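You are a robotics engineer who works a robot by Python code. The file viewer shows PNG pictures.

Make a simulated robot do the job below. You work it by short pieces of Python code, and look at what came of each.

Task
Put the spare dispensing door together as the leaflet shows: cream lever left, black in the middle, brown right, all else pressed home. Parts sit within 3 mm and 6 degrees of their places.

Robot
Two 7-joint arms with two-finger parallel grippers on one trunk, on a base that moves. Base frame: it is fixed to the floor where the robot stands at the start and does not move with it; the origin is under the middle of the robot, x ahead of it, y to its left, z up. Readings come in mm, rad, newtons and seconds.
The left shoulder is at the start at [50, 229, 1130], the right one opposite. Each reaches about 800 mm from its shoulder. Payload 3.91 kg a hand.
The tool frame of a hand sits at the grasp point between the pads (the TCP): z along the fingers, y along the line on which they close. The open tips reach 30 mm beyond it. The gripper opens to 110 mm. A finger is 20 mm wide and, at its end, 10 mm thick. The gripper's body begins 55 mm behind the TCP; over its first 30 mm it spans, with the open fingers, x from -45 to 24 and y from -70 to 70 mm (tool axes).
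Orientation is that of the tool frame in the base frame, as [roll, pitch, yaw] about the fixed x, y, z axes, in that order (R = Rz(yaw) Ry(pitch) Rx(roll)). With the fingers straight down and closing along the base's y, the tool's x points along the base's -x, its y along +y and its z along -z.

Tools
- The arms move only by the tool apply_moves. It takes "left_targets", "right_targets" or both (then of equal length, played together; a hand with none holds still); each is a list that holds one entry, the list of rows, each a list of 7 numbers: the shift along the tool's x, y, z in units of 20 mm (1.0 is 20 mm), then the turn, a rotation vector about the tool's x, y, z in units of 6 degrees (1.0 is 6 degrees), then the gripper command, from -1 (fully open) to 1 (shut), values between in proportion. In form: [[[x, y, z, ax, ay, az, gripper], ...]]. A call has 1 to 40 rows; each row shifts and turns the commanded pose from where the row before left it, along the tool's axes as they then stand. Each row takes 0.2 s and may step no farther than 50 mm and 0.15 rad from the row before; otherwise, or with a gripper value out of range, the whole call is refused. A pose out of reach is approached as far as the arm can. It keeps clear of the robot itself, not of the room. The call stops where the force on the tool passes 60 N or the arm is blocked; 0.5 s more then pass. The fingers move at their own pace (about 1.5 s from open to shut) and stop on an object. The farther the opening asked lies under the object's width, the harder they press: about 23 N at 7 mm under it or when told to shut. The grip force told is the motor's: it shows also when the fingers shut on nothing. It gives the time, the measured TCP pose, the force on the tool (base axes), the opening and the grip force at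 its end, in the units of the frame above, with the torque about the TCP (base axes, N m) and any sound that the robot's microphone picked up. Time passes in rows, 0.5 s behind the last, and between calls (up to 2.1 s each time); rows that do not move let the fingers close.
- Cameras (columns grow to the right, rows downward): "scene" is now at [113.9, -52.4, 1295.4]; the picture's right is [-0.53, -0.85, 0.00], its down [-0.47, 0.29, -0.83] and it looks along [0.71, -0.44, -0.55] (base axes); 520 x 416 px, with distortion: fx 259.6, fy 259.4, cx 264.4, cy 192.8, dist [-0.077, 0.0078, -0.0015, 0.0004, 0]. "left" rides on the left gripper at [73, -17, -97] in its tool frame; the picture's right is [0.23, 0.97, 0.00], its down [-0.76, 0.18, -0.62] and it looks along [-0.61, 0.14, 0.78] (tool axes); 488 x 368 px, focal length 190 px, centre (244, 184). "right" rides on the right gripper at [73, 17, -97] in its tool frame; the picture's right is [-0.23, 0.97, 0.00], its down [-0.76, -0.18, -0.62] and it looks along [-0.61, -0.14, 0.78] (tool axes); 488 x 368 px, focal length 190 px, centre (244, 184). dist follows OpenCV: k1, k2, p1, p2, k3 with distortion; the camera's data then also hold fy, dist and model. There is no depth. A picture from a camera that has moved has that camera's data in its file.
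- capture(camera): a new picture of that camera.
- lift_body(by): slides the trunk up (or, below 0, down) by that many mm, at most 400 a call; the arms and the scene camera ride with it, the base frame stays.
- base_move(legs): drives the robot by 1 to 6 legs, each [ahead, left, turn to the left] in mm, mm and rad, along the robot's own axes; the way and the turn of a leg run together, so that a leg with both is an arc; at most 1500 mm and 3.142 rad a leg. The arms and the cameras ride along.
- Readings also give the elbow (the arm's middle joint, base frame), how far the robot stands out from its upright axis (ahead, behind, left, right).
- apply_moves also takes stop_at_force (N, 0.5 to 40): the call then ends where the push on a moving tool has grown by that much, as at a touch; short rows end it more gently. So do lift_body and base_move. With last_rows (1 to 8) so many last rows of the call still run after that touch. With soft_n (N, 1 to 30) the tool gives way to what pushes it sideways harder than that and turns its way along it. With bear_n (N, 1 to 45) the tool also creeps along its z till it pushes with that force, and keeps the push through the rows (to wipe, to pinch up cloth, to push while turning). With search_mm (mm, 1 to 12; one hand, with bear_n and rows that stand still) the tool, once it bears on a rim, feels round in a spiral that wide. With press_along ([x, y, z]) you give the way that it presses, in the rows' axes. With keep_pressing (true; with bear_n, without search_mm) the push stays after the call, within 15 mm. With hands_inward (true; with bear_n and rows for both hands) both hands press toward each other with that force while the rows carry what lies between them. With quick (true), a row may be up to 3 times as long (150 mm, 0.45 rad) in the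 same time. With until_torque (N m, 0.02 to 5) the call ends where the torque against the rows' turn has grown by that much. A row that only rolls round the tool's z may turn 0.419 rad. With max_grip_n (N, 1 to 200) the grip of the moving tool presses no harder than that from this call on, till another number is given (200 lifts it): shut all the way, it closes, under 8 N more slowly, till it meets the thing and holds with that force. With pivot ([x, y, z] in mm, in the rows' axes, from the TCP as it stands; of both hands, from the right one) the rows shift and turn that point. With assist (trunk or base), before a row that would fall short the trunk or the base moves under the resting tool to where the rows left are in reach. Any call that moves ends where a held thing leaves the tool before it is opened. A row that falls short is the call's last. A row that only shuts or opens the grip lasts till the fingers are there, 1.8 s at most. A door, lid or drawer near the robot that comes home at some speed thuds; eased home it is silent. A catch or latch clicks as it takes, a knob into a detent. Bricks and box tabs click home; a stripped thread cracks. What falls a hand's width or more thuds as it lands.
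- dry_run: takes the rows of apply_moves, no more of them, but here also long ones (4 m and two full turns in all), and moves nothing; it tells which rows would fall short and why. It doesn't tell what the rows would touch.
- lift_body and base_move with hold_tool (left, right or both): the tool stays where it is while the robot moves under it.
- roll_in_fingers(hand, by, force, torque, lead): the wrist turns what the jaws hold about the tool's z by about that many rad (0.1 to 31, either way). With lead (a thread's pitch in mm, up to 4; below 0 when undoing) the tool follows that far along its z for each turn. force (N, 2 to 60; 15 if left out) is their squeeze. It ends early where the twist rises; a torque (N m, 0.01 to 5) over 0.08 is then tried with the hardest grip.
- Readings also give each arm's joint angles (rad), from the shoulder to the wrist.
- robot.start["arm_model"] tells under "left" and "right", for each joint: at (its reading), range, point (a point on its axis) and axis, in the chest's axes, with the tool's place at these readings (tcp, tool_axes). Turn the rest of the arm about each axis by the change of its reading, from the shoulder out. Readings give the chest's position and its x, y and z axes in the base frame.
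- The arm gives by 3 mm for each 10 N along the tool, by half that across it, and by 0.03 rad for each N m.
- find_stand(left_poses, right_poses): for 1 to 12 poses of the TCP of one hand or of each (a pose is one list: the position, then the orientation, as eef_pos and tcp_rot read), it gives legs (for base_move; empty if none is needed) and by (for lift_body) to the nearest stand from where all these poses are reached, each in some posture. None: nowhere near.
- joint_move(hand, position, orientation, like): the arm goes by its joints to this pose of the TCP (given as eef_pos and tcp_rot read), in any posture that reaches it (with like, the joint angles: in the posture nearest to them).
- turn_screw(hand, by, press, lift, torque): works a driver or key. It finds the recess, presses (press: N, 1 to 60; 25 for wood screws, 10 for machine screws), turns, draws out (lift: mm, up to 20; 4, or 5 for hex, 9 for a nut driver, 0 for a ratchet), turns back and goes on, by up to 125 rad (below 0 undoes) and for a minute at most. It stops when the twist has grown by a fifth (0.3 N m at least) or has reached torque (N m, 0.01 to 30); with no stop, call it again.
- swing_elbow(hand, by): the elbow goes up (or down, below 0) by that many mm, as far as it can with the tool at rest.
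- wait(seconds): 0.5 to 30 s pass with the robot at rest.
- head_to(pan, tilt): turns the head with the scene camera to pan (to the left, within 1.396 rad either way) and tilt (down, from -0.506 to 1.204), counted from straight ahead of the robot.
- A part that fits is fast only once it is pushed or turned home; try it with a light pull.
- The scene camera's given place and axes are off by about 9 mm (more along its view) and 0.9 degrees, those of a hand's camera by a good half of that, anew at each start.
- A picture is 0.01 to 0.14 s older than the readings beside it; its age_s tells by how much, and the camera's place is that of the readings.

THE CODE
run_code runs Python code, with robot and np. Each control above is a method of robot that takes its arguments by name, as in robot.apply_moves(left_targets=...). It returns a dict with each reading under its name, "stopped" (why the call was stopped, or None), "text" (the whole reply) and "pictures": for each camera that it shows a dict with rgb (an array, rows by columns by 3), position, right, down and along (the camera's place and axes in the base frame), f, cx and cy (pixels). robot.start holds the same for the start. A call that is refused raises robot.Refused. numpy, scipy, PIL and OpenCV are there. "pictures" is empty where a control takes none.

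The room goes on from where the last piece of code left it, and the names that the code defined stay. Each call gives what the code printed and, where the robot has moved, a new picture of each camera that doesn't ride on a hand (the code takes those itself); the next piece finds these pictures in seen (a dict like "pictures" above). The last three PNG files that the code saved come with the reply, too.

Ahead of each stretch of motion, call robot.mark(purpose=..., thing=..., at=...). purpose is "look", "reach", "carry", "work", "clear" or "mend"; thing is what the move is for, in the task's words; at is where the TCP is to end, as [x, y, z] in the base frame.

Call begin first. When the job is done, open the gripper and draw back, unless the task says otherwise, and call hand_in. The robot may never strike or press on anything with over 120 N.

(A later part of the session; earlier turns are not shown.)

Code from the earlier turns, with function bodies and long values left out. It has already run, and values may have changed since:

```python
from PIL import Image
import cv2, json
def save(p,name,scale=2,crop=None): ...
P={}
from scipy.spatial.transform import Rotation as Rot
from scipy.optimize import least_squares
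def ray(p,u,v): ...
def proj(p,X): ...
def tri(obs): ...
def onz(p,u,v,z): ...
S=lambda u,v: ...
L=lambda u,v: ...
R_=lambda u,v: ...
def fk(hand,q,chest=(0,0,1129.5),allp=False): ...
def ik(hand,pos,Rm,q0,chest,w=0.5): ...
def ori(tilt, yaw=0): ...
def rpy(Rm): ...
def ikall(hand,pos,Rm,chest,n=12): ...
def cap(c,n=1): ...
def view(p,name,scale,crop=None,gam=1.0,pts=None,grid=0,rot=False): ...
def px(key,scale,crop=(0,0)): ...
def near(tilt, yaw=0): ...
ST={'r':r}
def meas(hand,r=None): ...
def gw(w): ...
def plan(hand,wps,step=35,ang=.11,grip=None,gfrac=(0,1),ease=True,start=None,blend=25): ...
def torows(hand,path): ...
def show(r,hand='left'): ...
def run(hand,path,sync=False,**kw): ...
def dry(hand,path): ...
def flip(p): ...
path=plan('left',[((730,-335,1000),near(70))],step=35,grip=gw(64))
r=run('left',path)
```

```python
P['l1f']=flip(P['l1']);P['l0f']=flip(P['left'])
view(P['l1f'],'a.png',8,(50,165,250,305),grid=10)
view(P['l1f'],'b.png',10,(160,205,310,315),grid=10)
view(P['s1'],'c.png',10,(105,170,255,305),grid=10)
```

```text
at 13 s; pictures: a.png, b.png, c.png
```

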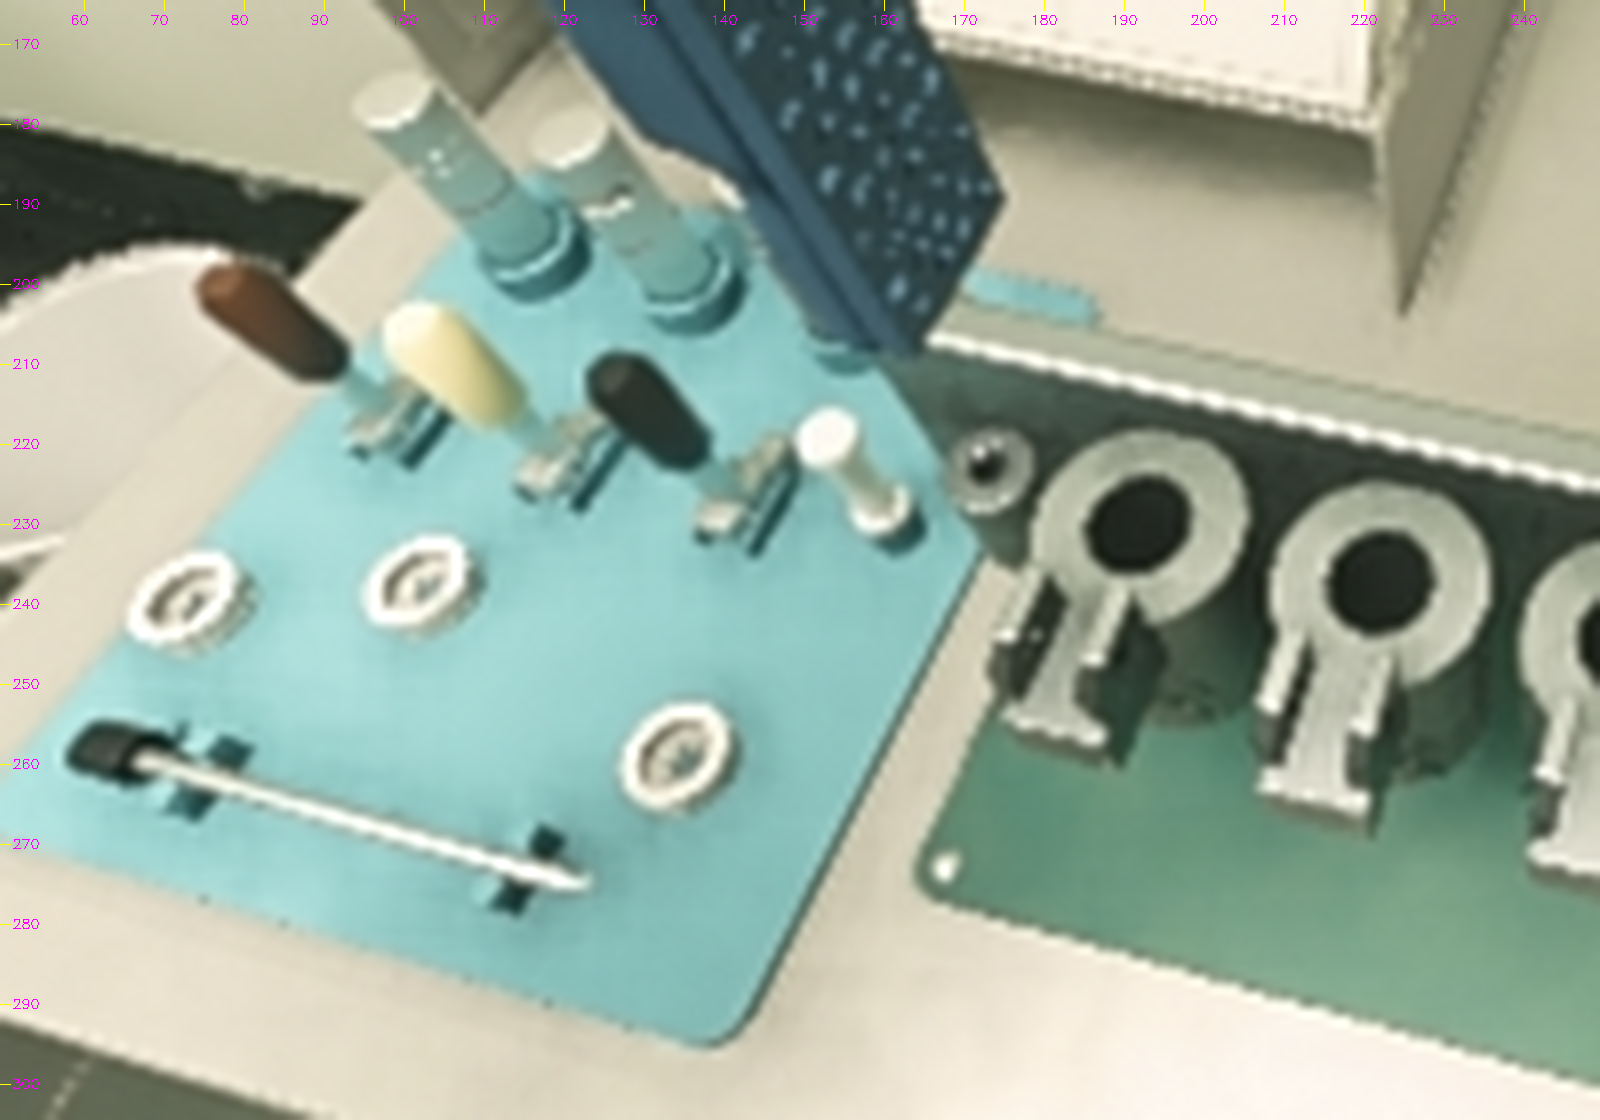

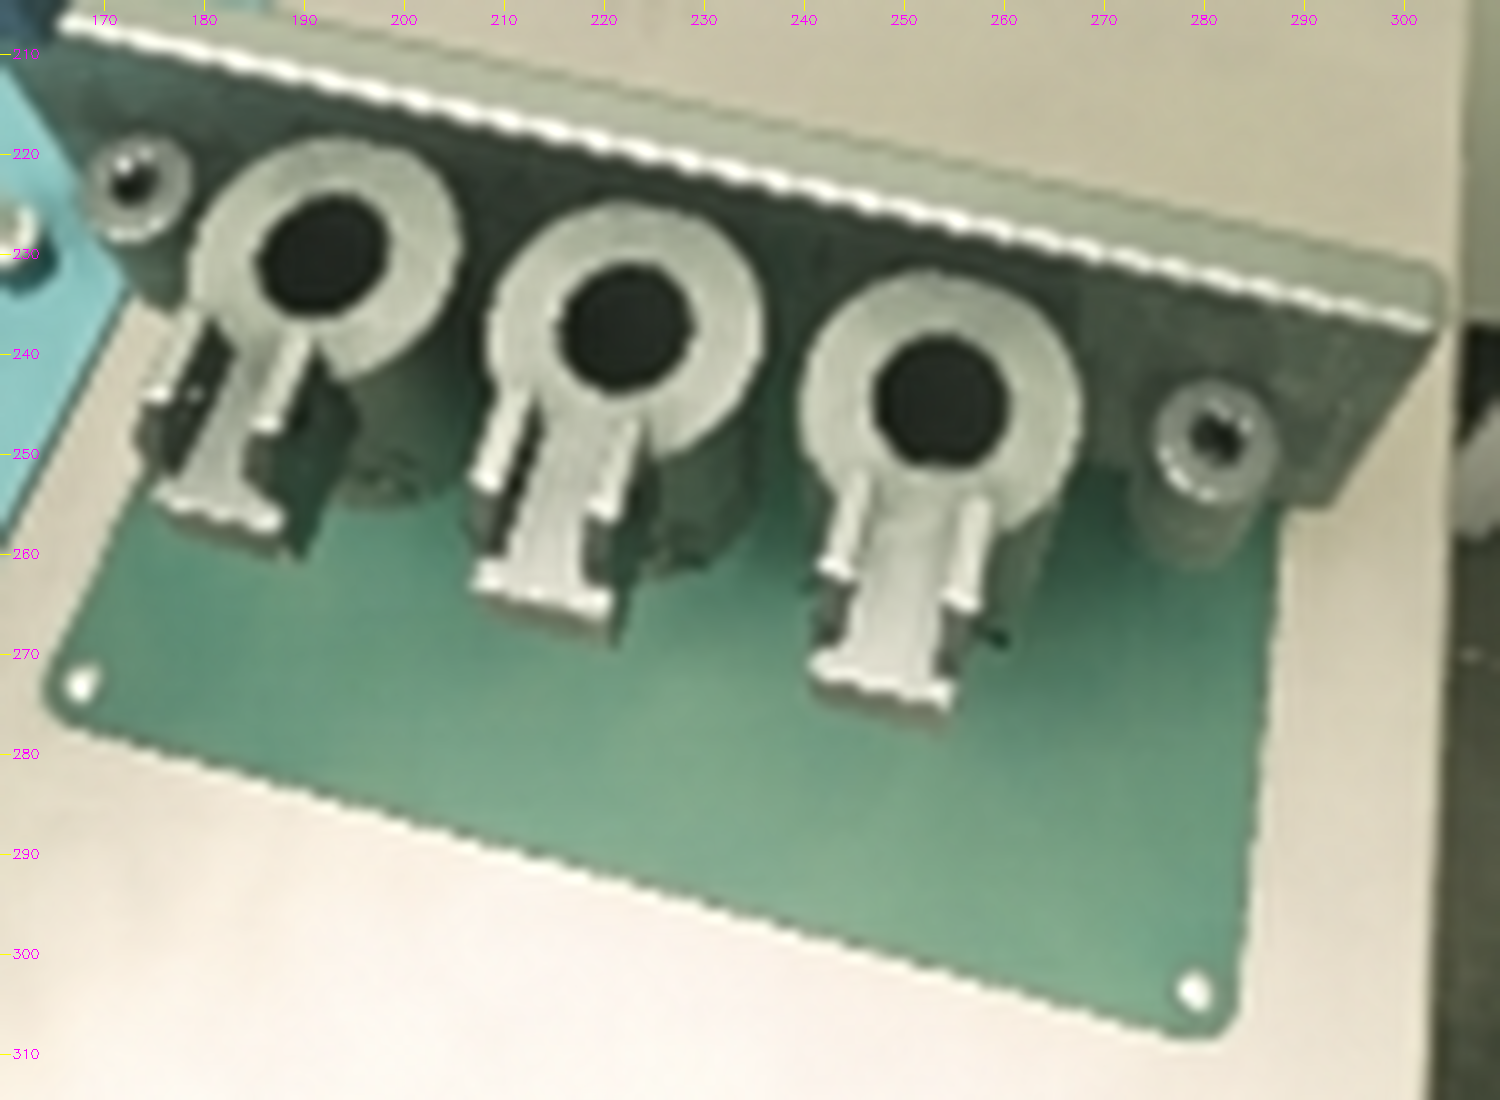

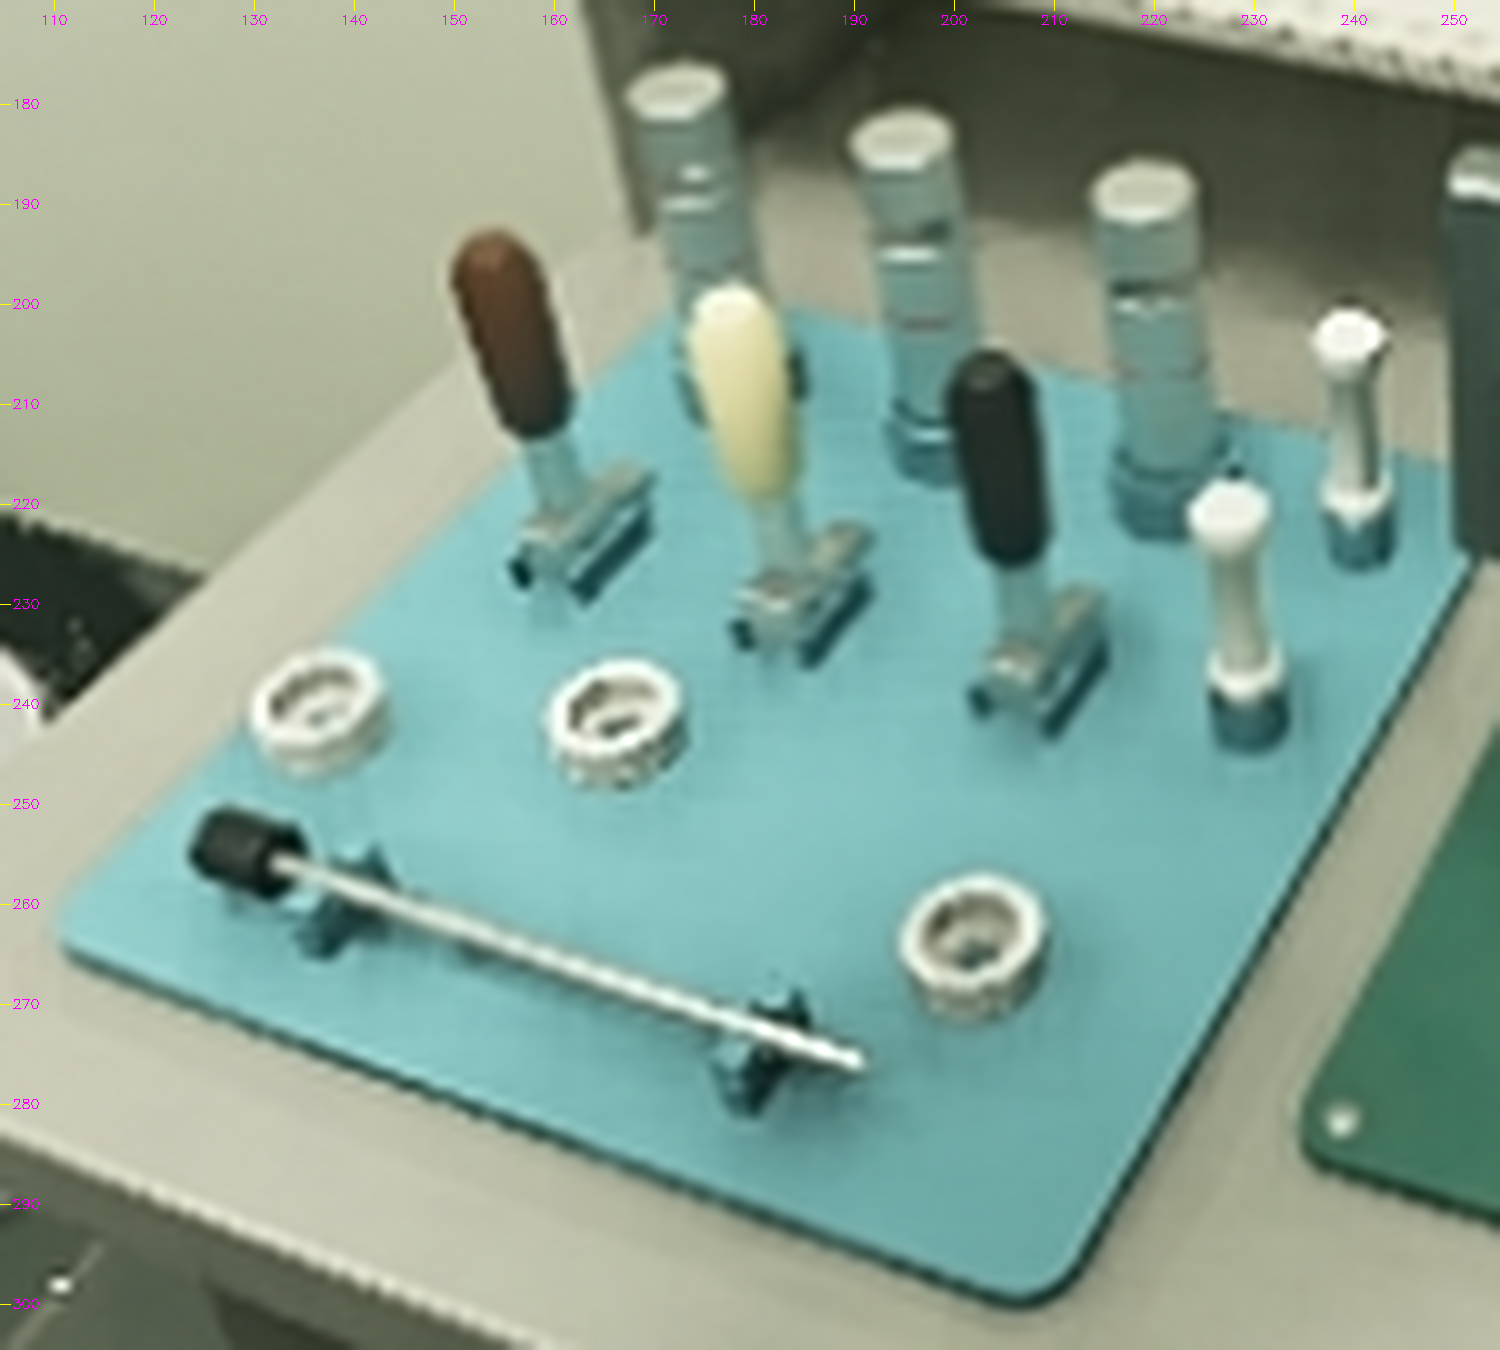

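```python
P['s0']=P['scene']
OBS=[]
def add(key,scale,crop,d,sig=.4):
    for n,(u,v) in d.items(): OBS.append((key,n,crop[0]+(u+.5)/scale-.5,crop[1]+(v+.5)/scale-.5,sig))
def addun(key,scale,d,sig=.6): # coordinates from an unflipped hand picture
    for n,(u,v) in d.items(): OBS.append((key,n,487-((u+.5)/scale-.5),367-((v+.5)/scale-.5),sig))
add('l3',7,(100,190),dict(pL=(157,132),pM=(602,238),pR=(1094,357),gB=(1461,609)))
add('l3',7,(10,260),dict(brown=(166,129),cream=(807,335),black=(1570,575)))
add('l3',10,(345,130),dict(faTR=(1116,154),faBR=(1028,535),shBR=(1112,978)))
add('l3',3,(0,0),dict(shBL=(305,473),p6=(765,490),p5=(368,453),legR=(1197,888)),.7)
add('l2',3,(0,0),dict(shBL=(72,972),p6=(612,1066),p5=(153,955),faTR=(1303,1075)),.7)
add('l1f',8,(50,165),dict(pL=(390,100),pM=(568,138),brown=(221,287),cream=(410,328),black=(612,378),gF=(828,436),cL=(185,597),cM=(418,581),cR=(677,757),tip=(592,882),shBR=(1368,110),legR=(1404,316)))
add('l1f',10,(160,205),dict(hL=(138,187),bL=(323,255),bM=(626,328),bR=(941,401),hR=(1215,440),sL=(81,684),sR=(1195,991)),.3)
add('s1',10,(105,170),dict(pL=(677,91),pM=(902,139),pR=(1144,191),gB=(1349,334),gF=(1229,510),brown=(490,248),cream=(728,301),black=(989,369),cL=(318,698),cM=(615,708),cR=(974,932),tip=(864,1061),sL=(1341,1121)))
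add('s1',8,(232,175),dict(hL=(240,288),hR=(1198,503),sR=(1141,1172),bL=(438,300),bM=(702,358),bR=(978,420)),.5)
add('s1',3,(0,0),dict(shBL=(483,474),shBR=(905,553),tFL=(240,820),tFR=(1215,1168)),.8)
add('s0',5,(110,50),dict(pL=(407,640),pM=(522,608),pR=(628,582),gB=(706,605),gF=(762,655),cL=(488,932),cM=(594,862),cR=(803,825),sL=(940,802),sR=(1250,680),hL=(928,517),tFL=(422,1188),tFR=(1413,735),shBR=(835,466),shBL=(226,610)),.6)
addun('l0f',2,dict(tFL=(403,178),cR=(181,223),cM=(280,265),sL=(107,197),gF=(148,300),gB=(164,343)))
addun('l1f',3,dict(tFL=(1418,261)))
add('right',2,(0,0),dict(tFL=(636,263),tFR=(233,345),cR=(485,359),cM=(557,361),cL=(598,343),sL=(432,362),gF=(482,423)),.7)
CAL={c:np.zeros(6) for c in 'slr'};DEL={};X={}
SAMEZ=[['pL','pM','pR'],['bL','bM','bR'],['sL','sR'],['cL','cM','cR'],['hL','hR'],['gF','gB'],['brown','cream','black'],['tFL','tFR'],['shBL','shBR']]
def cor(key,cal=None,dl=None,p=None):
    p=dict(p or P[key]);c=(cal or CAL)[key[0]]
    d=DEL.get(key,np.zeros(6)) if dl is None else dl
    M=np.stack([p['right'],p['down'],p['along']],1);U,_,Vt=np.linalg.svd(M);M=U@Vt
    p['position']=np.array(p['position'])+M@c[:3]+d[:3]
    M=Rot.from_rotvec(d[3:]).as_matrix()@M@Rot.from_rotvec(c[3:]).as_matrix()
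    p['right'],p['down'],p['along']=M.T;return p
TOOLOBS=[]  # (u,v,point in tool frame,sigma) for the flipped left camera
TC=dict(position=np.array([73.,-17,-97]),f=189.5,cx=243.,cy=183.)
Rm=meas('left')[1];pp=P['l3']
for k in ('right','down','along'): TC[k]=Rm.T@pp[k]
print('cam in tool',Rm.T@(pp['position']-meas('left')[0]),TC)
TC['position']=Rm.T@(pp['position']-meas('left')[0])
def bundle(verbose=True):
    keys=sorted({o[0] for o in OBS});names=sorted({o[1] for o in OBS})
    names=[n for n in names if sum(o[1]==n for o in OBS)>=2]
    ob=[o for o in OBS if o[1] in names]
    for n in names:
        if n not in X: X[n]=tri([(cor(o[0]),o[2],o[3]) for o in ob if o[1]==n])[0]
    x0=np.r_[np.concatenate([CAL[c] for c in 'slr']),np.concatenate([DEL.get(k,np.zeros(6)) for k in keys]),np.concatenate([X[n] for n in names])]
    idx={n:i for i,n in enumerate(names)};by={k:[o for o in ob if o[0]==k] for k in keys}
    def un(x):
        return {c:x[6*i:6*i+6] for i,c in enumerate('slr')},{k:x[18+6*i:24+6*i] for i,k in enumerate(keys)},x[18+6*len(keys):].reshape(-1,3)
    def f(x):
        cal,dl,pts=un(x);res=[]
        for k in keys:
            if not by[k]: continue
            uv=proj(cor(k,cal,dl[k]),pts[[idx[o[1]] for o in by[k]]])
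            res.append(((uv-np.array([o[2:4] for o in by[k]]))/np.array([[o[4]] for o in by[k]])).ravel())
        for k in keys:
            s=1.5 if k in('s0','l0f','right') else .5
            res.append(dl[k]/np.r_[[s]*3,[.002]*3])
        res+= [cal['s']/np.r_[5,5,8,[.011]*3],cal['l']/np.r_[3,3,4,[.006]*3],cal['r']/np.r_[3,3,4,[.006]*3]]
        for g in SAMEZ:
            z=np.array([pts[idx[n],2] for n in g if n in idx]);res.append((z-z.mean())/.3)
        if TOOLOBS:
            tc=cor('l',cal,np.zeros(6),TC)
            res.append(((proj(tc,[o[2] for o in TOOLOBS])-np.array([o[:2] for o in TOOLOBS]))/np.array([[o[3]] for o in TOOLOBS])).ravel())
        return np.concatenate(res)
    s=least_squares(f,x0,loss='soft_l1',f_scale=1.5,x_scale='jac')
    cal,dl,pts=un(s.x);CAL.update(cal);DEL.update(dl)
    sd=np.sqrt(np.diag(np.linalg.inv(s.jac.T@s.jac)));sdc,_,sdp=un(sd)
    for n in names: X[n]=pts[idx[n]]
    for c in 'slr': print(c,CAL[c][:3].round(1),np.degrees(CAL[c][3:]).round(2),'sd',sdc[c][:3].round(1),np.degrees(sdc[c][3:]).round(2))
    for n in names:
        if verbose is True or (verbose and n in verbose):
            e=[(o[0],round(float(np.linalg.norm(proj(cor(o[0]),X[n])[0]-o[2:4])),1)) for o in ob if o[1]==n]
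            print(n,X[n].round(1),sdp[idx[n]].round(1),e)
bundle()
```

```text
cam in tool [ 70.757 -16.392 -97.946] {'position': array([ 73., -17., -97.]), 'f': 189.5, 'cx': 243.0, 'cy': 183.0, 'right': array([-0.225, -0.974, -0.   ]), 'down': array([ 0.761, -0.176,  0.624]), 'along': array([-0.608,  0.14 ,  0.781])}
s [  5.6  -1.4 -12.1] [ 0.11  0.12 -0.58] sd [3.  2.8 2.7] [0.21 0.19 0.15]
l [1.9 0.3 2.7] [ 0.14  0.07 -0.43] sd [2.2 2.  2.3] [0.17 0.12 0.13]
r [ 0.4  1.3 -9.6] [-0.14  0.1  -0.21] sd [2.6 2.7 4.4] [0.27 0.24 0.26]
bL [ 642.2 -552.4  997.5] [2.3 2.3 2.6] [('l1f', 0.1), ('s1', 0.1)]
bM [ 641.9 -613.2  997.5] [2.3 2.2 2.7] [('l1f', 0.0), ('s1', 0.1)]
bR [ 642.  -673.3  997.5] [2.3 2.2 2.7] [('l1f', 0.1), ('s1', 0.2)]
black [ 676.4 -350.5  931.2] [2.2 2.1 2.5] [('l3', 0.1), ('l1f', 0.8), ('s1', 0.2)]
brown [ 676.  -209.9  931.2] [2.2 2.5 2.6] [('l3', 0.2), ('l1f', 0.6), ('s1', 0.3)]
cL [ 602.3 -188.3  837.9] [2.4 2.3 2.6] [('l1f', 0.3), ('s1', 0.1), ('s0', 0.4), ('right', 0.3)]
cM [ 625.8 -260.6  837.9] [2.4 2.2 2.6] [('l1f', 0.1), ('s1', 0.1), ('s0', 0.2), ('l0f', 0.2), ('right', 0.7)]
cR [ 595.  -379.7  837.9] [2.4 2.2 2.6] [('l1f', 0.1), ('s1', 0.1), ('s0', 0.3), ('l0f', 0.3), ('right', 0.6)]
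cream [ 676.1 -280.   931.3] [2.2 2.2 2.6] [('l3', 0.0), ('l1f', 0.2), ('s1', 0.5)]
faTR [ 860.2 -529.3 1016.7] [3.1 2.7 2.6] [('l3', 0.2), ('l2', 0.4)]
gB [ 754.4 -405.9  898.6] [2.4 2.2 2.6] [('l3', 0.1), ('s1', 0.3), ('s0', 0.4), ('l0f', 0.4)]
gF [ 684.3 -405.7  898.5] [2.3 2.2 2.6] [('l1f', 0.3), ('s1', 0.2), ('s0', 0.3), ('l0f', 0.4), ('right', 0.2)]
hL [ 655.  -501.   977.2] [2.3 2.3 2.6] [('l1f', 0.1), ('s1', 0.5), ('s0', 0.7)]
hR [ 654.5 -725.2  977.2] [2.4 2.3 2.7] [('l1f', 0.1), ('s1', 0.2)]
legR [ 819.6 -552.6  818.3] [2.6 2.4 3.1] [('l3', 0.0), ('l1f', 0.0)]
p5 [ 828.  -155.3  956.5] [2.9 2.9 3.1] [('l3', 0.3), ('l2', 0.3)]
p6 [ 833.1 -330.8  970.2] [2.9 2.2 2.9] [('l3', 0.0), ('l2', 0.0)]
pL [ 754.3 -210.5  931. ] [2.3 2.3 2.5] [('l3', 0.1), ('l1f', 0.4), ('s1', 0.1), ('s0', 0.1)]
pM [ 754.1 -280.8  931. ] [2.3 2.2 2.5] [('l3', 0.1), ('l1f', 0.2), ('s1', 0.1), ('s0', 0.4)]
pR [ 753.8 -350.5  931. ] [2.3 2.1 2.5] [('l3', 0.1), ('s1', 0.2), ('s0', 0.1)]
sL [ 586.8 -472.8  824.2] [2.4 2.2 2.8] [('l1f', 0.0), ('s1', 0.3), ('s0', 0.4), ('l0f', 0.9), ('right', 0.6)]
sR [ 586.5 -753.   824.1] [2.6 2.4 2.8] [('l1f', 0.0), ('s1', 0.2), ('s0', 0.4)]
shBL [ 821.3 -125.   944. ] [2.6 2.4 2.5] [('l3', 0.2), ('l2', 0.1), ('s1', 0.6), ('s0', 0.3)]
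shBR [ 821.3 -547.7  943.9] [2.3 2.3 2.5] [('l3', 0.0), ('l1f', 0.2), ('s1', 1.2), ('s0', 0.5)]
tFL [ 483.6 -109.9  814.9] [2.5 2.4 3. ] [('s1', 1.7), ('s0', 0.6), ('l0f', 1.1), ('l1f', 0.8), ('right', 3.9)]
tFR [ 484.5 -807.2  814.9] [3.1 3.  3. ] [('s1', 0.2), ('s0', 0.4), ('right', 0.7)]
tip [ 556.4 -375.2  837.1] [2.6 2.7 3.7] [('l1f', 0.3), ('s1', 0.2)]
at 13 s; pictures: none, as the robot has not moved
```

```python
def cap(c,n=1):
    rs=[robot.capture(camera=c) for i in range(n)];ps=[r['pictures'][c] for r in rs]
    p=dict(ps[-1]);p['rgb']=np.mean([q['rgb'].astype(float) for q in ps],0).round().astype(np.uint8)
    if c!='scene' and c+'_eef_pos' in rs[-1]:
        p['tool']=meas(c,rs[-1]);p['w']=rs[-1][c+'_gripper_width'];ST['r']=rs[-1]
    return p
p=cap('left',1);print(p.get('tool'),p['position'],p.get('w'))
pos,Rm=p['tool'];TC['position']=Rm.T@(p['position']-pos);print(TC['position'])
tc=cor('l',None,np.zeros(6),TC)
def tips(w): return [[x,s*(w/2+t),30] for s in(1,-1) for x in(10,-10) for t in (0,10)]
a=view(P['l3'],None,8,(150,170,330,250),.5,proj(tc,tips(64.4)),10)
b=view(P['l2'],None,6,(125,165,365,260),.5,proj(tc,tips(110)),10)
Image.fromarray(np.vstack([a,b])).save('a.png')
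print(proj(tc,tips(64.4)),proj(tc,tips(110)))
```

```text
None [ 628.7 -352.3 1067.2] None
Traceback (most recent call last):
  File "code14", line 9, in <module>
    pos,Rm=p['tool'];TC['position']=Rm.T@(p['position']-pos);print(TC['position'])
           ~^^^^^^^^
KeyError: 'tool'
at 13 s; pictures: none, as the robot has not moved
```

```python
TC['position']=np.array([72.8,-16.9,-97.2])
def toolof(p):
    M=np.stack([p['right'],p['down'],p['along']],1);Mt=np.stack([TC['right'],TC['down'],TC['along']],1)
    Rm=M@Mt.T;return p['position']-Rm@TC['position'],Rm
al=np.array([-72.8,16.9,0]);hh=np.linalg.norm(al)
print(TC)
# exact nominal axes from the start picture
Rm=meas('left',robot.start)[1]
for k in ('right','down','along'): TC[k]=Rm.T@P['l0f'][k]
print(TC)
TC['right']=np.array([-.2261,-.9741,0]);TC['along']=np.array([-.6073,.1410,.7818]);TC['down']=np.cross(TC['along'],TC['right'])
for k in('l2','l3'): print(toolof(P[k])[0],rpy(toolof(P[k])[1]))
tc=cor('l',None,np.zeros(6),TC)
def tips(w): return [[x,s*(w/2+t),30] for s in(1,-1) for x in(10,-10) for t in (0,10)]
a=view(P['l3'],None,8,(150,170,330,250),.5,proj(tc,tips(64.4)),10)
b=view(P['l2'],None,6,(125,165,365,260),.5,proj(tc,tips(110)),10)
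Image.fromarray(np.vstack([a,b])).save('a.png')
print(proj(tc,tips(64.4)),proj(tc,tips(110)))
```

```text
{'position': array([ 72.8, -16.9, -97.2]), 'f': 189.5, 'cx': 243.0, 'cy': 183.0, 'right': array([-0.225, -0.974, -0.   ]), 'down': array([ 0.761, -0.176,  0.624]), 'along': array([-0.608,  0.14 ,  0.781])}
{'position': array([ 72.8, -16.9, -97.2]), 'f': 189.5, 'cx': 243.0, 'cy': 183.0, 'right': array([-0.228, -0.974, -0.001]), 'down': array([ 0.763, -0.179,  0.621]), 'along': array([-0.605,  0.141,  0.784])}
[ 836.27  -343.739 1149.665] [-3.137429186646025, 0.5369522110121712, -3.13919660887509]
[ 730.528 -335.223 1001.1  ] [-3.138340680766718, 0.3528511148478357, -3.1367472972300012]
[[195.062 213.224]
 [182.651 210.497]
 [204.546 192.157]
 [193.023 189.834]
 [281.271 232.17 ]
 [295.721 235.345]
 [284.093 208.196]
 [297.343 210.868]] [[167.116 207.083]
 [155.244 204.474]
 [178.574 186.921]
 [167.514 184.691]
 [314.673 239.51 ]
 [329.849 242.845]
 [314.686 214.364]
 [328.543 217.158]]
at 13 s; pictures: a.png
```

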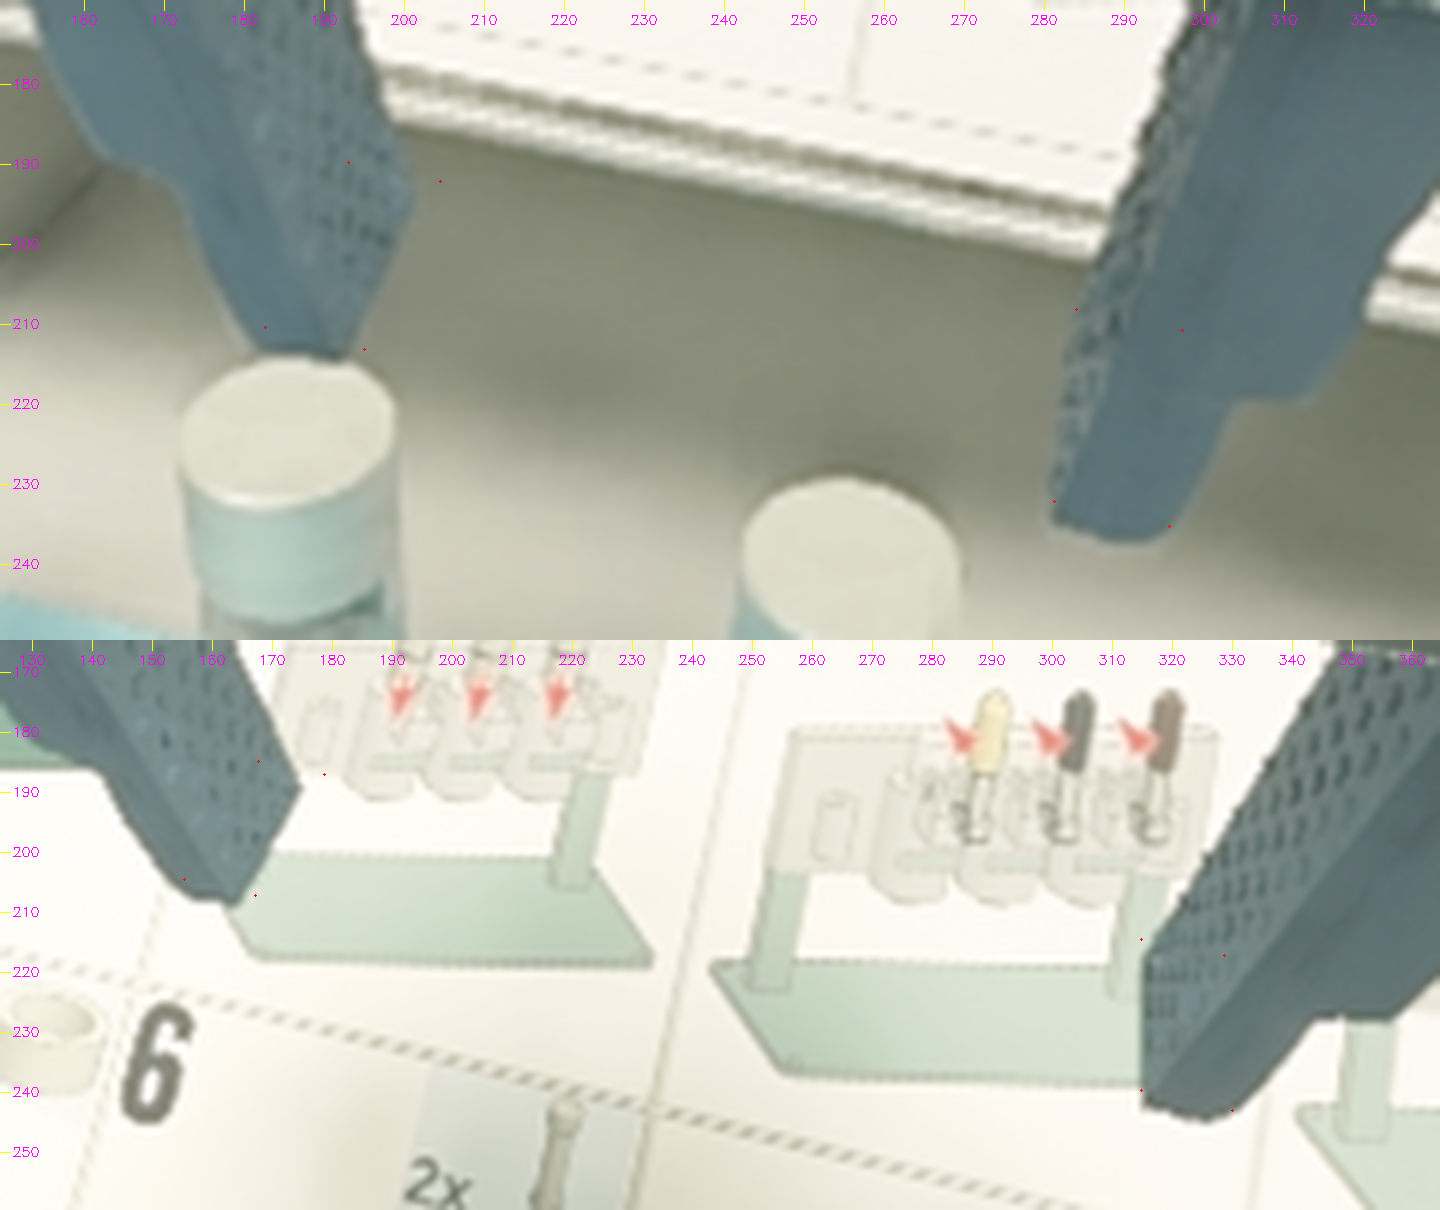

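```python
TOOLOBS[:]=[(192.6,215.2,[10,32.2,30],.6),(201.2,194.3,[-10,32.2,30],.6),(280.7,234.8,[10,-32.2,30],.6),(164.2,209.3,[10,55,30],.6),(174.7,189.2,[-10,55,30],.6),(314.8,242.6,[10,-55,30],.6),(315,217.5,[-10,-55,30],.6)]
bundle()
tc=cor('l',None,np.zeros(6),TC);print(proj(tc,[o[2] for o in TOOLOBS])-np.array([o[:2] for o in TOOLOBS]))
def unwrap(p,c,rad,z0,z1,a0=-120,a1=120,k=4,kz=8):
    # azimuth 0 = facing -x (front); positive = turned counter-clockwise seen from above (toward -y)
    a=np.radians(np.arange(a0,a1,1/k));z=np.arange(z1,z0,-1/kz)
    A_,Z=np.meshgrid(a,z);Pn=np.stack([c[0]-rad*np.cos(A_),c[1]-rad*np.sin(A_),Z],-1)
    uv=proj(p,Pn.reshape(-1,3)).reshape(*Z.shape,2).astype(np.float32)
    im=cv2.remap(p['rgb'],uv[...,0],uv[...,1],cv2.INTER_CUBIC)
    v=p['position'][:2]-Pn[...,:2];vis=(-np.cos(A_)*v[...,0]-np.sin(A_)*v[...,1])>0
    im[~vis]//=3;im=np.ascontiguousarray(im)
    for d in range(int(np.ceil(a0/10)*10),a1,10):
        x=int((d-a0)*k);cv2.line(im,(x,0),(x,8),(255,255,0),1)
        if d%20==0: cv2.putText(im,str(d),(x-12,22),0,.42,(255,0,255),1)
    for zz in range(int(z0//5+1)*5,int(z1),5):
        y=int((z1-zz)*kz);cv2.line(im,(0,y),(8,y),(255,255,0),1);cv2.putText(im,str(zz),(10,y+4),0,.4,(255,0,255),1)
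    return im
def circ(c,rad,n=24,z=None):
    a=np.linspace(0,2*np.pi,n,endpoint=False);return np.stack([c[0]+rad*np.cos(a),c[1]+rad*np.sin(a),np.full(n,c[2] if z is None else z)],1)
c3=cor('l3')
for n,pts in dict(pR=[(999,345),(1192,370)],pM=[(507,250),(697,225)],pL=[(55,150),(258,112)]).items():
    q=[onz(c3,100+u/7-.43,190+v/7-.43,X[n][2]) for u,v in pts];print(n,np.linalg.norm(q[0]-q[1]))
view(c3,'a.png',7,(100,190,330,330),pts=proj(c3,np.vstack([circ(X[n],12.5) for n in('pL','pM','pR')])))
Image.fromarray(np.vstack([unwrap(c3,X[n],12.5,880,925) for n in('pL','pM','pR')])).save('b.png')
```

```text
s [ 7.1 -1.9 -8.6] [ 0.18  0.05 -0.55] sd [2.1 2.3 1.5] [0.21 0.19 0.15]
l [ 3.1 -0.8  5.9] [ 0.24  0.08 -0.4 ] sd [0.4 0.5 0.6] [0.16 0.12 0.12]
r [ 0.5  2.  -6.8] [-0.26  0.14 -0.19] sd [2.6 2.9 3.7] [0.27 0.23 0.26]
bL [ 645.5 -552.7  996.8] [1.2 0.9 1.8] [('l1f', 0.0), ('s1', 0.1)]
bM [ 645.2 -613.4  996.8] [1.2 0.8 1.9] [('l1f', 0.0), ('s1', 0.1)]
bR [ 645.2 -673.5  996.8] [1.2 0.8 1.9] [('l1f', 0.1), ('s1', 0.2)]
black [ 679.9 -350.9  930.5] [0.8 0.6 1.3] [('l3', 0.1), ('l1f', 0.8), ('s1', 0.2)]
brown [ 679.6 -210.3  930.6] [0.9 1.4 1.3] [('l3', 0.2), ('l1f', 0.6), ('s1', 0.3)]
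cL [ 606.  -188.7  837.3] [1.2 1.4 1.4] [('l1f', 0.3), ('s1', 0.1), ('s0', 0.5), ('right', 0.3)]
cM [ 629.5 -260.9  837.3] [1.2 1.1 1.4] [('l1f', 0.2), ('s1', 0.1), ('s0', 0.3), ('l0f', 0.2), ('right', 0.8)]
cR [ 598.7 -380.   837.3] [1.1 1.  1.4] [('l1f', 0.2), ('s1', 0.1), ('s0', 0.2), ('l0f', 0.3), ('right', 0.6)]
cream [ 679.6 -280.4  930.7] [0.8 0.9 1.3] [('l3', 0.0), ('l1f', 0.2), ('s1', 0.5)]
faTR [ 864.6 -530.6 1015.9] [1.8 1.5 1.2] [('l3', 0.2), ('l2', 0.4)]
gB [ 757.9 -406.3  898.1] [1.2 0.7 1.3] [('l3', 0.1), ('s1', 0.3), ('s0', 0.4), ('l0f', 0.4)]
gF [ 687.8 -406.   898. ] [1.2 0.9 1.3] [('l1f', 0.3), ('s1', 0.2), ('s0', 0.2), ('l0f', 0.4), ('right', 0.3)]
hL [ 658.4 -501.4  976.6] [1.1 1.  1.7] [('l1f', 0.1), ('s1', 0.5), ('s0', 0.7)]
hR [ 657.8 -725.2  976.5] [1.3 0.9 1.7] [('l1f', 0.1), ('s1', 0.2)]
legR [ 823.1 -552.7  818. ] [1.7 1.2 2. ] [('l3', 0.0), ('l1f', 0.0)]
p5 [ 832.2 -155.   955.8] [1.6 2.1 1.9] [('l3', 0.3), ('l2', 0.2)]
p6 [ 837.4 -331.2  969.4] [1.5 0.8 1.7] [('l3', 0.0), ('l2', 0.0)]
pL [ 757.8 -211.   930.6] [1.2 1.3 1.2] [('l3', 0.1), ('l1f', 0.4), ('s1', 0.2), ('s0', 0.1)]
pM [ 757.6 -281.3  930.6] [1.2 0.9 1.3] [('l3', 0.1), ('l1f', 0.2), ('s1', 0.2), ('s0', 0.4)]
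pR [ 757.2 -350.9  930.5] [1.2 0.6 1.3] [('l3', 0.1), ('s1', 0.2), ('s0', 0.1)]
sL [ 590.5 -473.   823.4] [1.1 0.9 1.6] [('l1f', 0.0), ('s1', 0.3), ('s0', 0.5), ('l0f', 0.8), ('right', 0.6)]
sR [ 590.2 -752.8  823.4] [1.4 1.1 1.7] [('l1f', 0.0), ('s1', 0.2), ('s0', 0.4)]
shBL [ 825.4 -125.   943.5] [1.3 1.5 1.1] [('l3', 0.1), ('l2', 0.1), ('s1', 0.5), ('s0', 0.4)]
shBR [ 824.6 -547.9  943.4] [1.2 1.  1.1] [('l3', 0.0), ('l1f', 0.2), ('s1', 1.2), ('s0', 0.4)]
tFL [ 487.4 -110.5  814.1] [1.4 1.6 1.9] [('s1', 1.5), ('s0', 0.5), ('l0f', 1.1), ('l1f', 0.9), ('right', 3.8)]
tFR [ 488.3 -807.   814.1] [2.1 2.1 1.9] [('s1', 0.2), ('s0', 0.5), ('right', 0.7)]
tip [ 560.2 -375.4  836.3] [1.4 1.9 2.9] [('l1f', 0.3), ('s1', 0.3)]
[[-0.287  0.493]
 [ 1.019 -0.302]
 [-0.205  0.421]
 [-0.409  0.076]
 [ 1.055 -0.566]
 [-0.057  0.205]
 [-0.277 -0.7  ]]
pR 25.369865858871076
pM 25.272472639664997
pL 25.611312876239275
at 13 s; pictures: a.png, b.png
```

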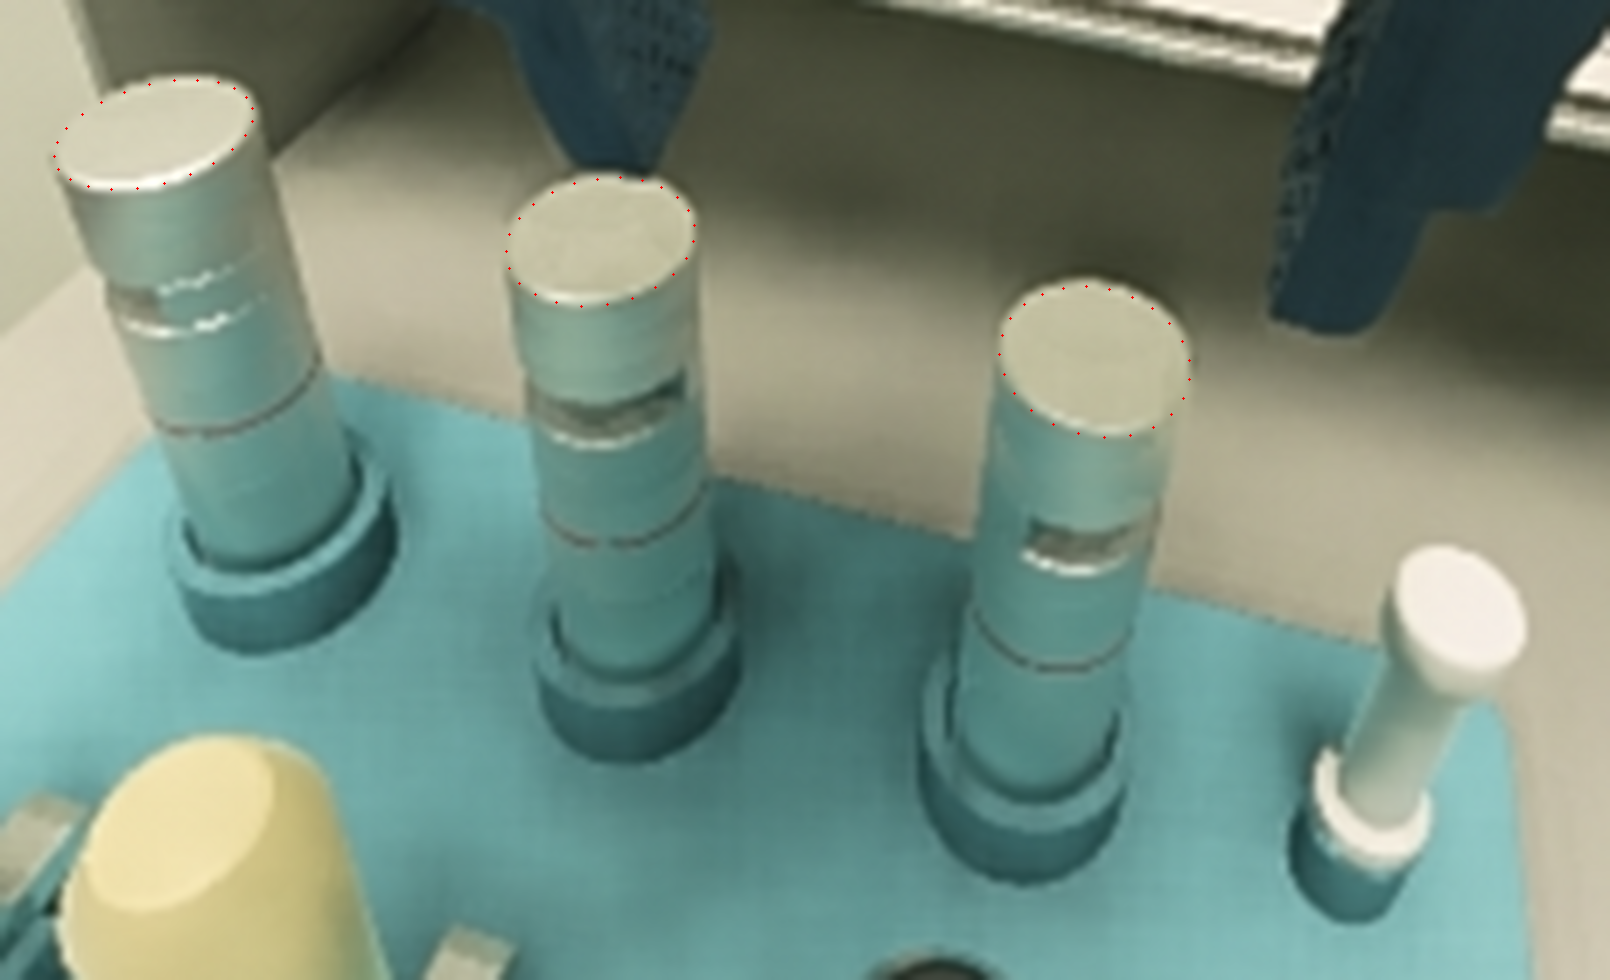

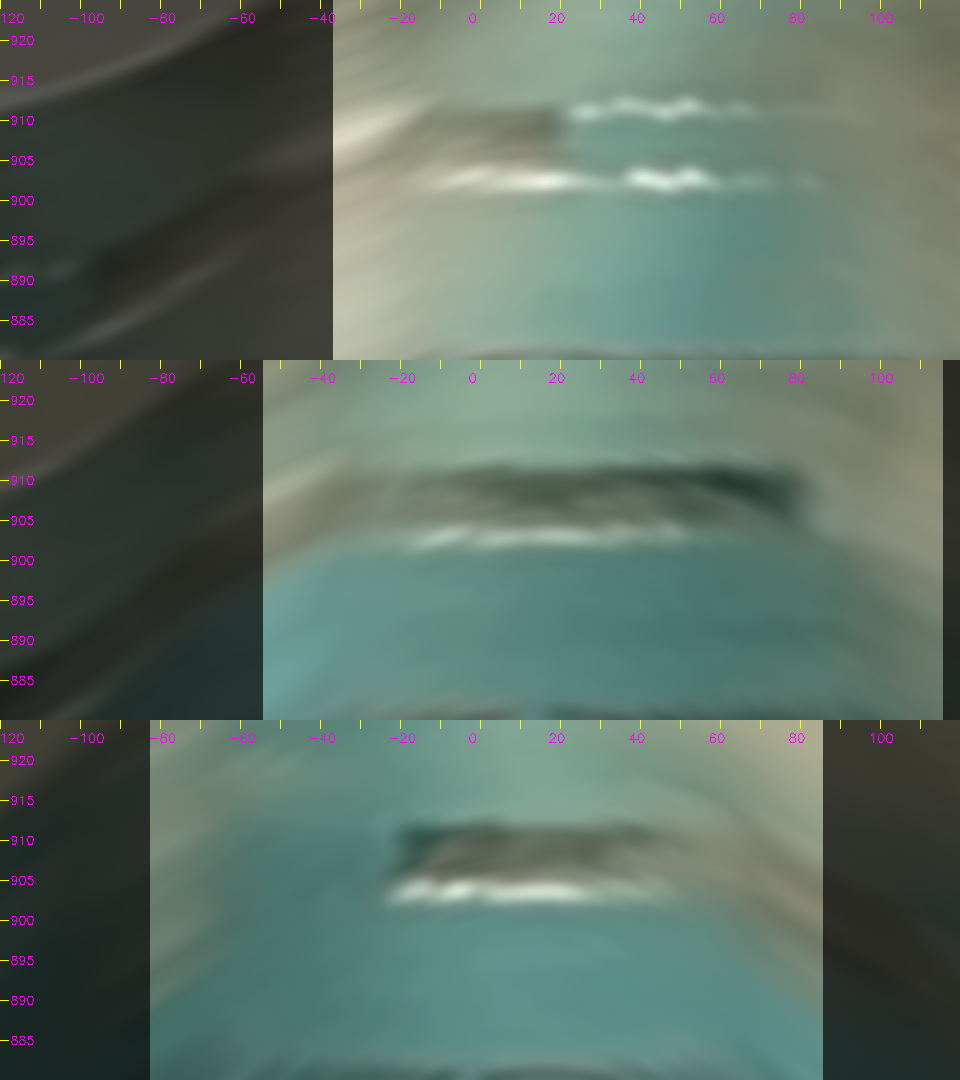

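```python
rows=[]
for n in('pL','pM','pR'):
    rows.append(np.hstack([unwrap(cor(k),X[n],12.5,893,925,-110,130,2,6) for k in('s0','s1','l1f')]))
Image.fromarray(np.vstack(rows)).save('a.png')
b=view(P['s0'],None,18,(180,158,245,210))
Image.fromarray(b).save('b.png')
c1=cor('l1f');cs=cor('s1')
LB=lambda u,v:(c1,160+(u+.5)/10-.5,205+(v+.5)/10-.5);SB=lambda u,v:(cs,232+(u+.5)/8-.5,175+(v+.5)/8-.5)
for n,a,b in [('earM L back',(521,392),(648,336)),('earM R back',(630,420),(744,360)),('earR L back',(859,472),(943,402)),('earR R back',(977,497),(1045,424)),('floor front M L',(474,577),(604,499)),('floor front M R',(609,602),(716,522)),('floor front R L',(812,664),(905,570)),('floor front R R',(951,696),(1022,594)),('plate TR',(1428,326),(1398,361))]:
    print(n,tri([LB(*a),SB(*b)]))
```

```text
earM L back (array([ 621.528, -603.561, 1019.296]), [0.4, 0.4])
earM R back (array([ 621.324, -623.331, 1018.8  ]), [0.0, 0.0])
earR L back (array([ 621.769, -663.281, 1018.822]), [0.2, 0.2])
earR R back (array([ 622.465, -683.321, 1018.285]), [0.4, 0.4])
floor front M L (array([ 596.603, -601.294,  995.226]), [0.4, 0.4])
floor front M R (array([ 598.434, -624.634,  994.245]), [0.1, 0.1])
floor front R L (array([ 596.389, -661.871,  995.51 ]), [0.8, 0.8])
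floor front R R (array([ 597.035, -685.092,  995.59 ]), [0.3, 0.3])
plate TR (array([ 671.664, -755.909, 1014.91 ]), [0.6, 0.6])
at 13 s; pictures: a.png, b.png
```

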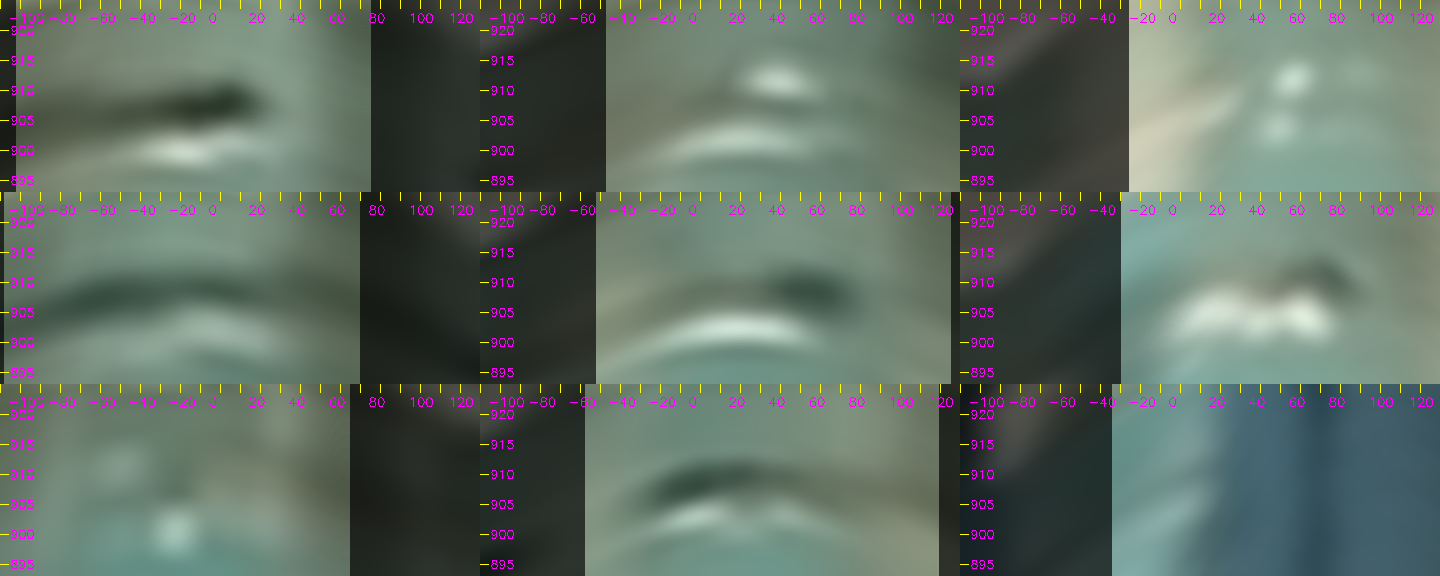

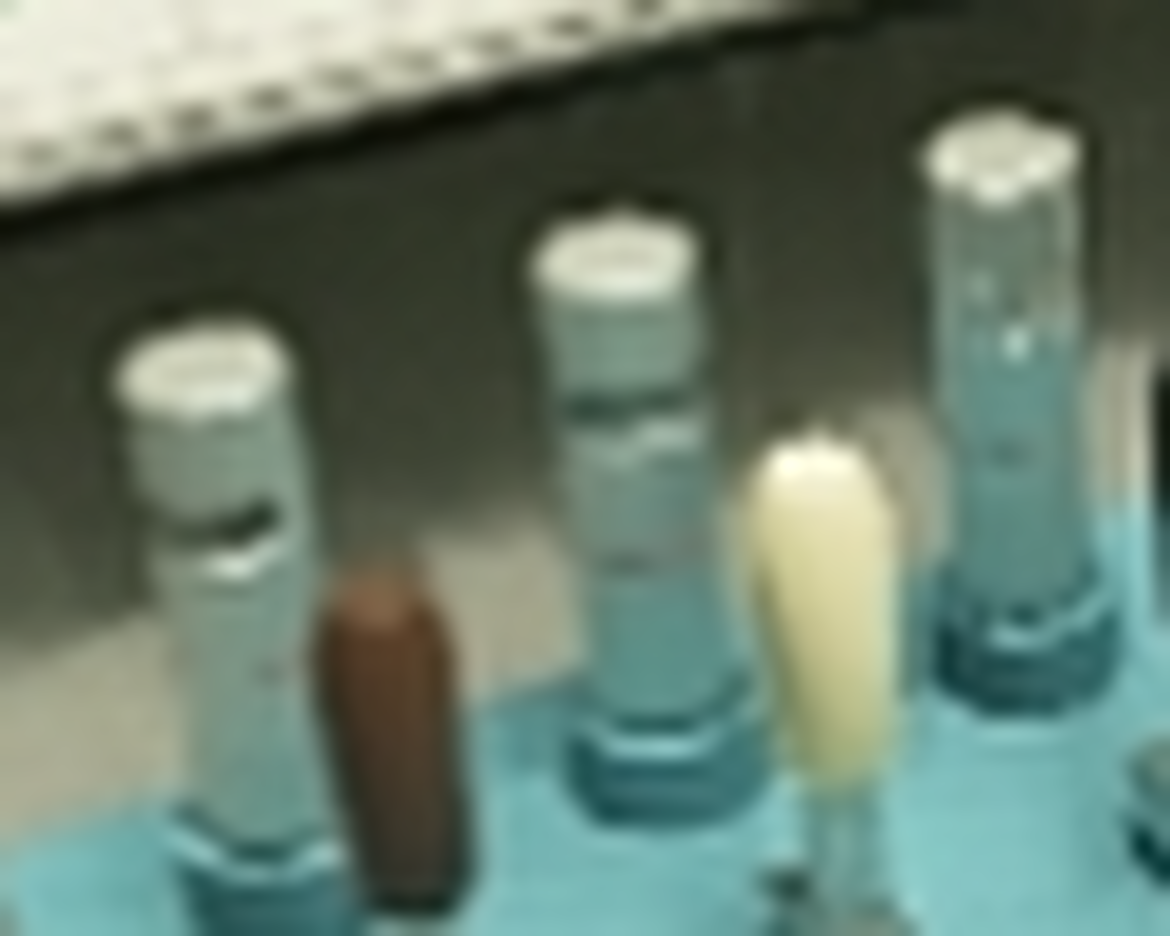

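```python
cs3=cor('s1',p=P['s3']);pos,Rm=toolof(P['l3'])
def box(c,h): return np.array([[c[0]+a*h[0],c[1]+b*h[1],c[2]+d*h[2]] for a in(-1,1) for b in(-1,1) for d in(-1,1)],float)
cl=cor('l3');M=np.stack([cl['right'],cl['down'],cl['along']],1)
pts=np.vstack([box([0,0,-12],[21,21,12])@M.T+cl['position'],[pos],np.array(tips(64.4))@Rm.T+pos])
view(cs3,'a.png',10,(140,65,250,195),.6,proj(cs3,pts))
ps=P['s0'];pos,Rm=meas('right',robot.start)
view(P['r1'],'b.png',2)
```

```text
at 13 s; pictures: a.png, b.png
```

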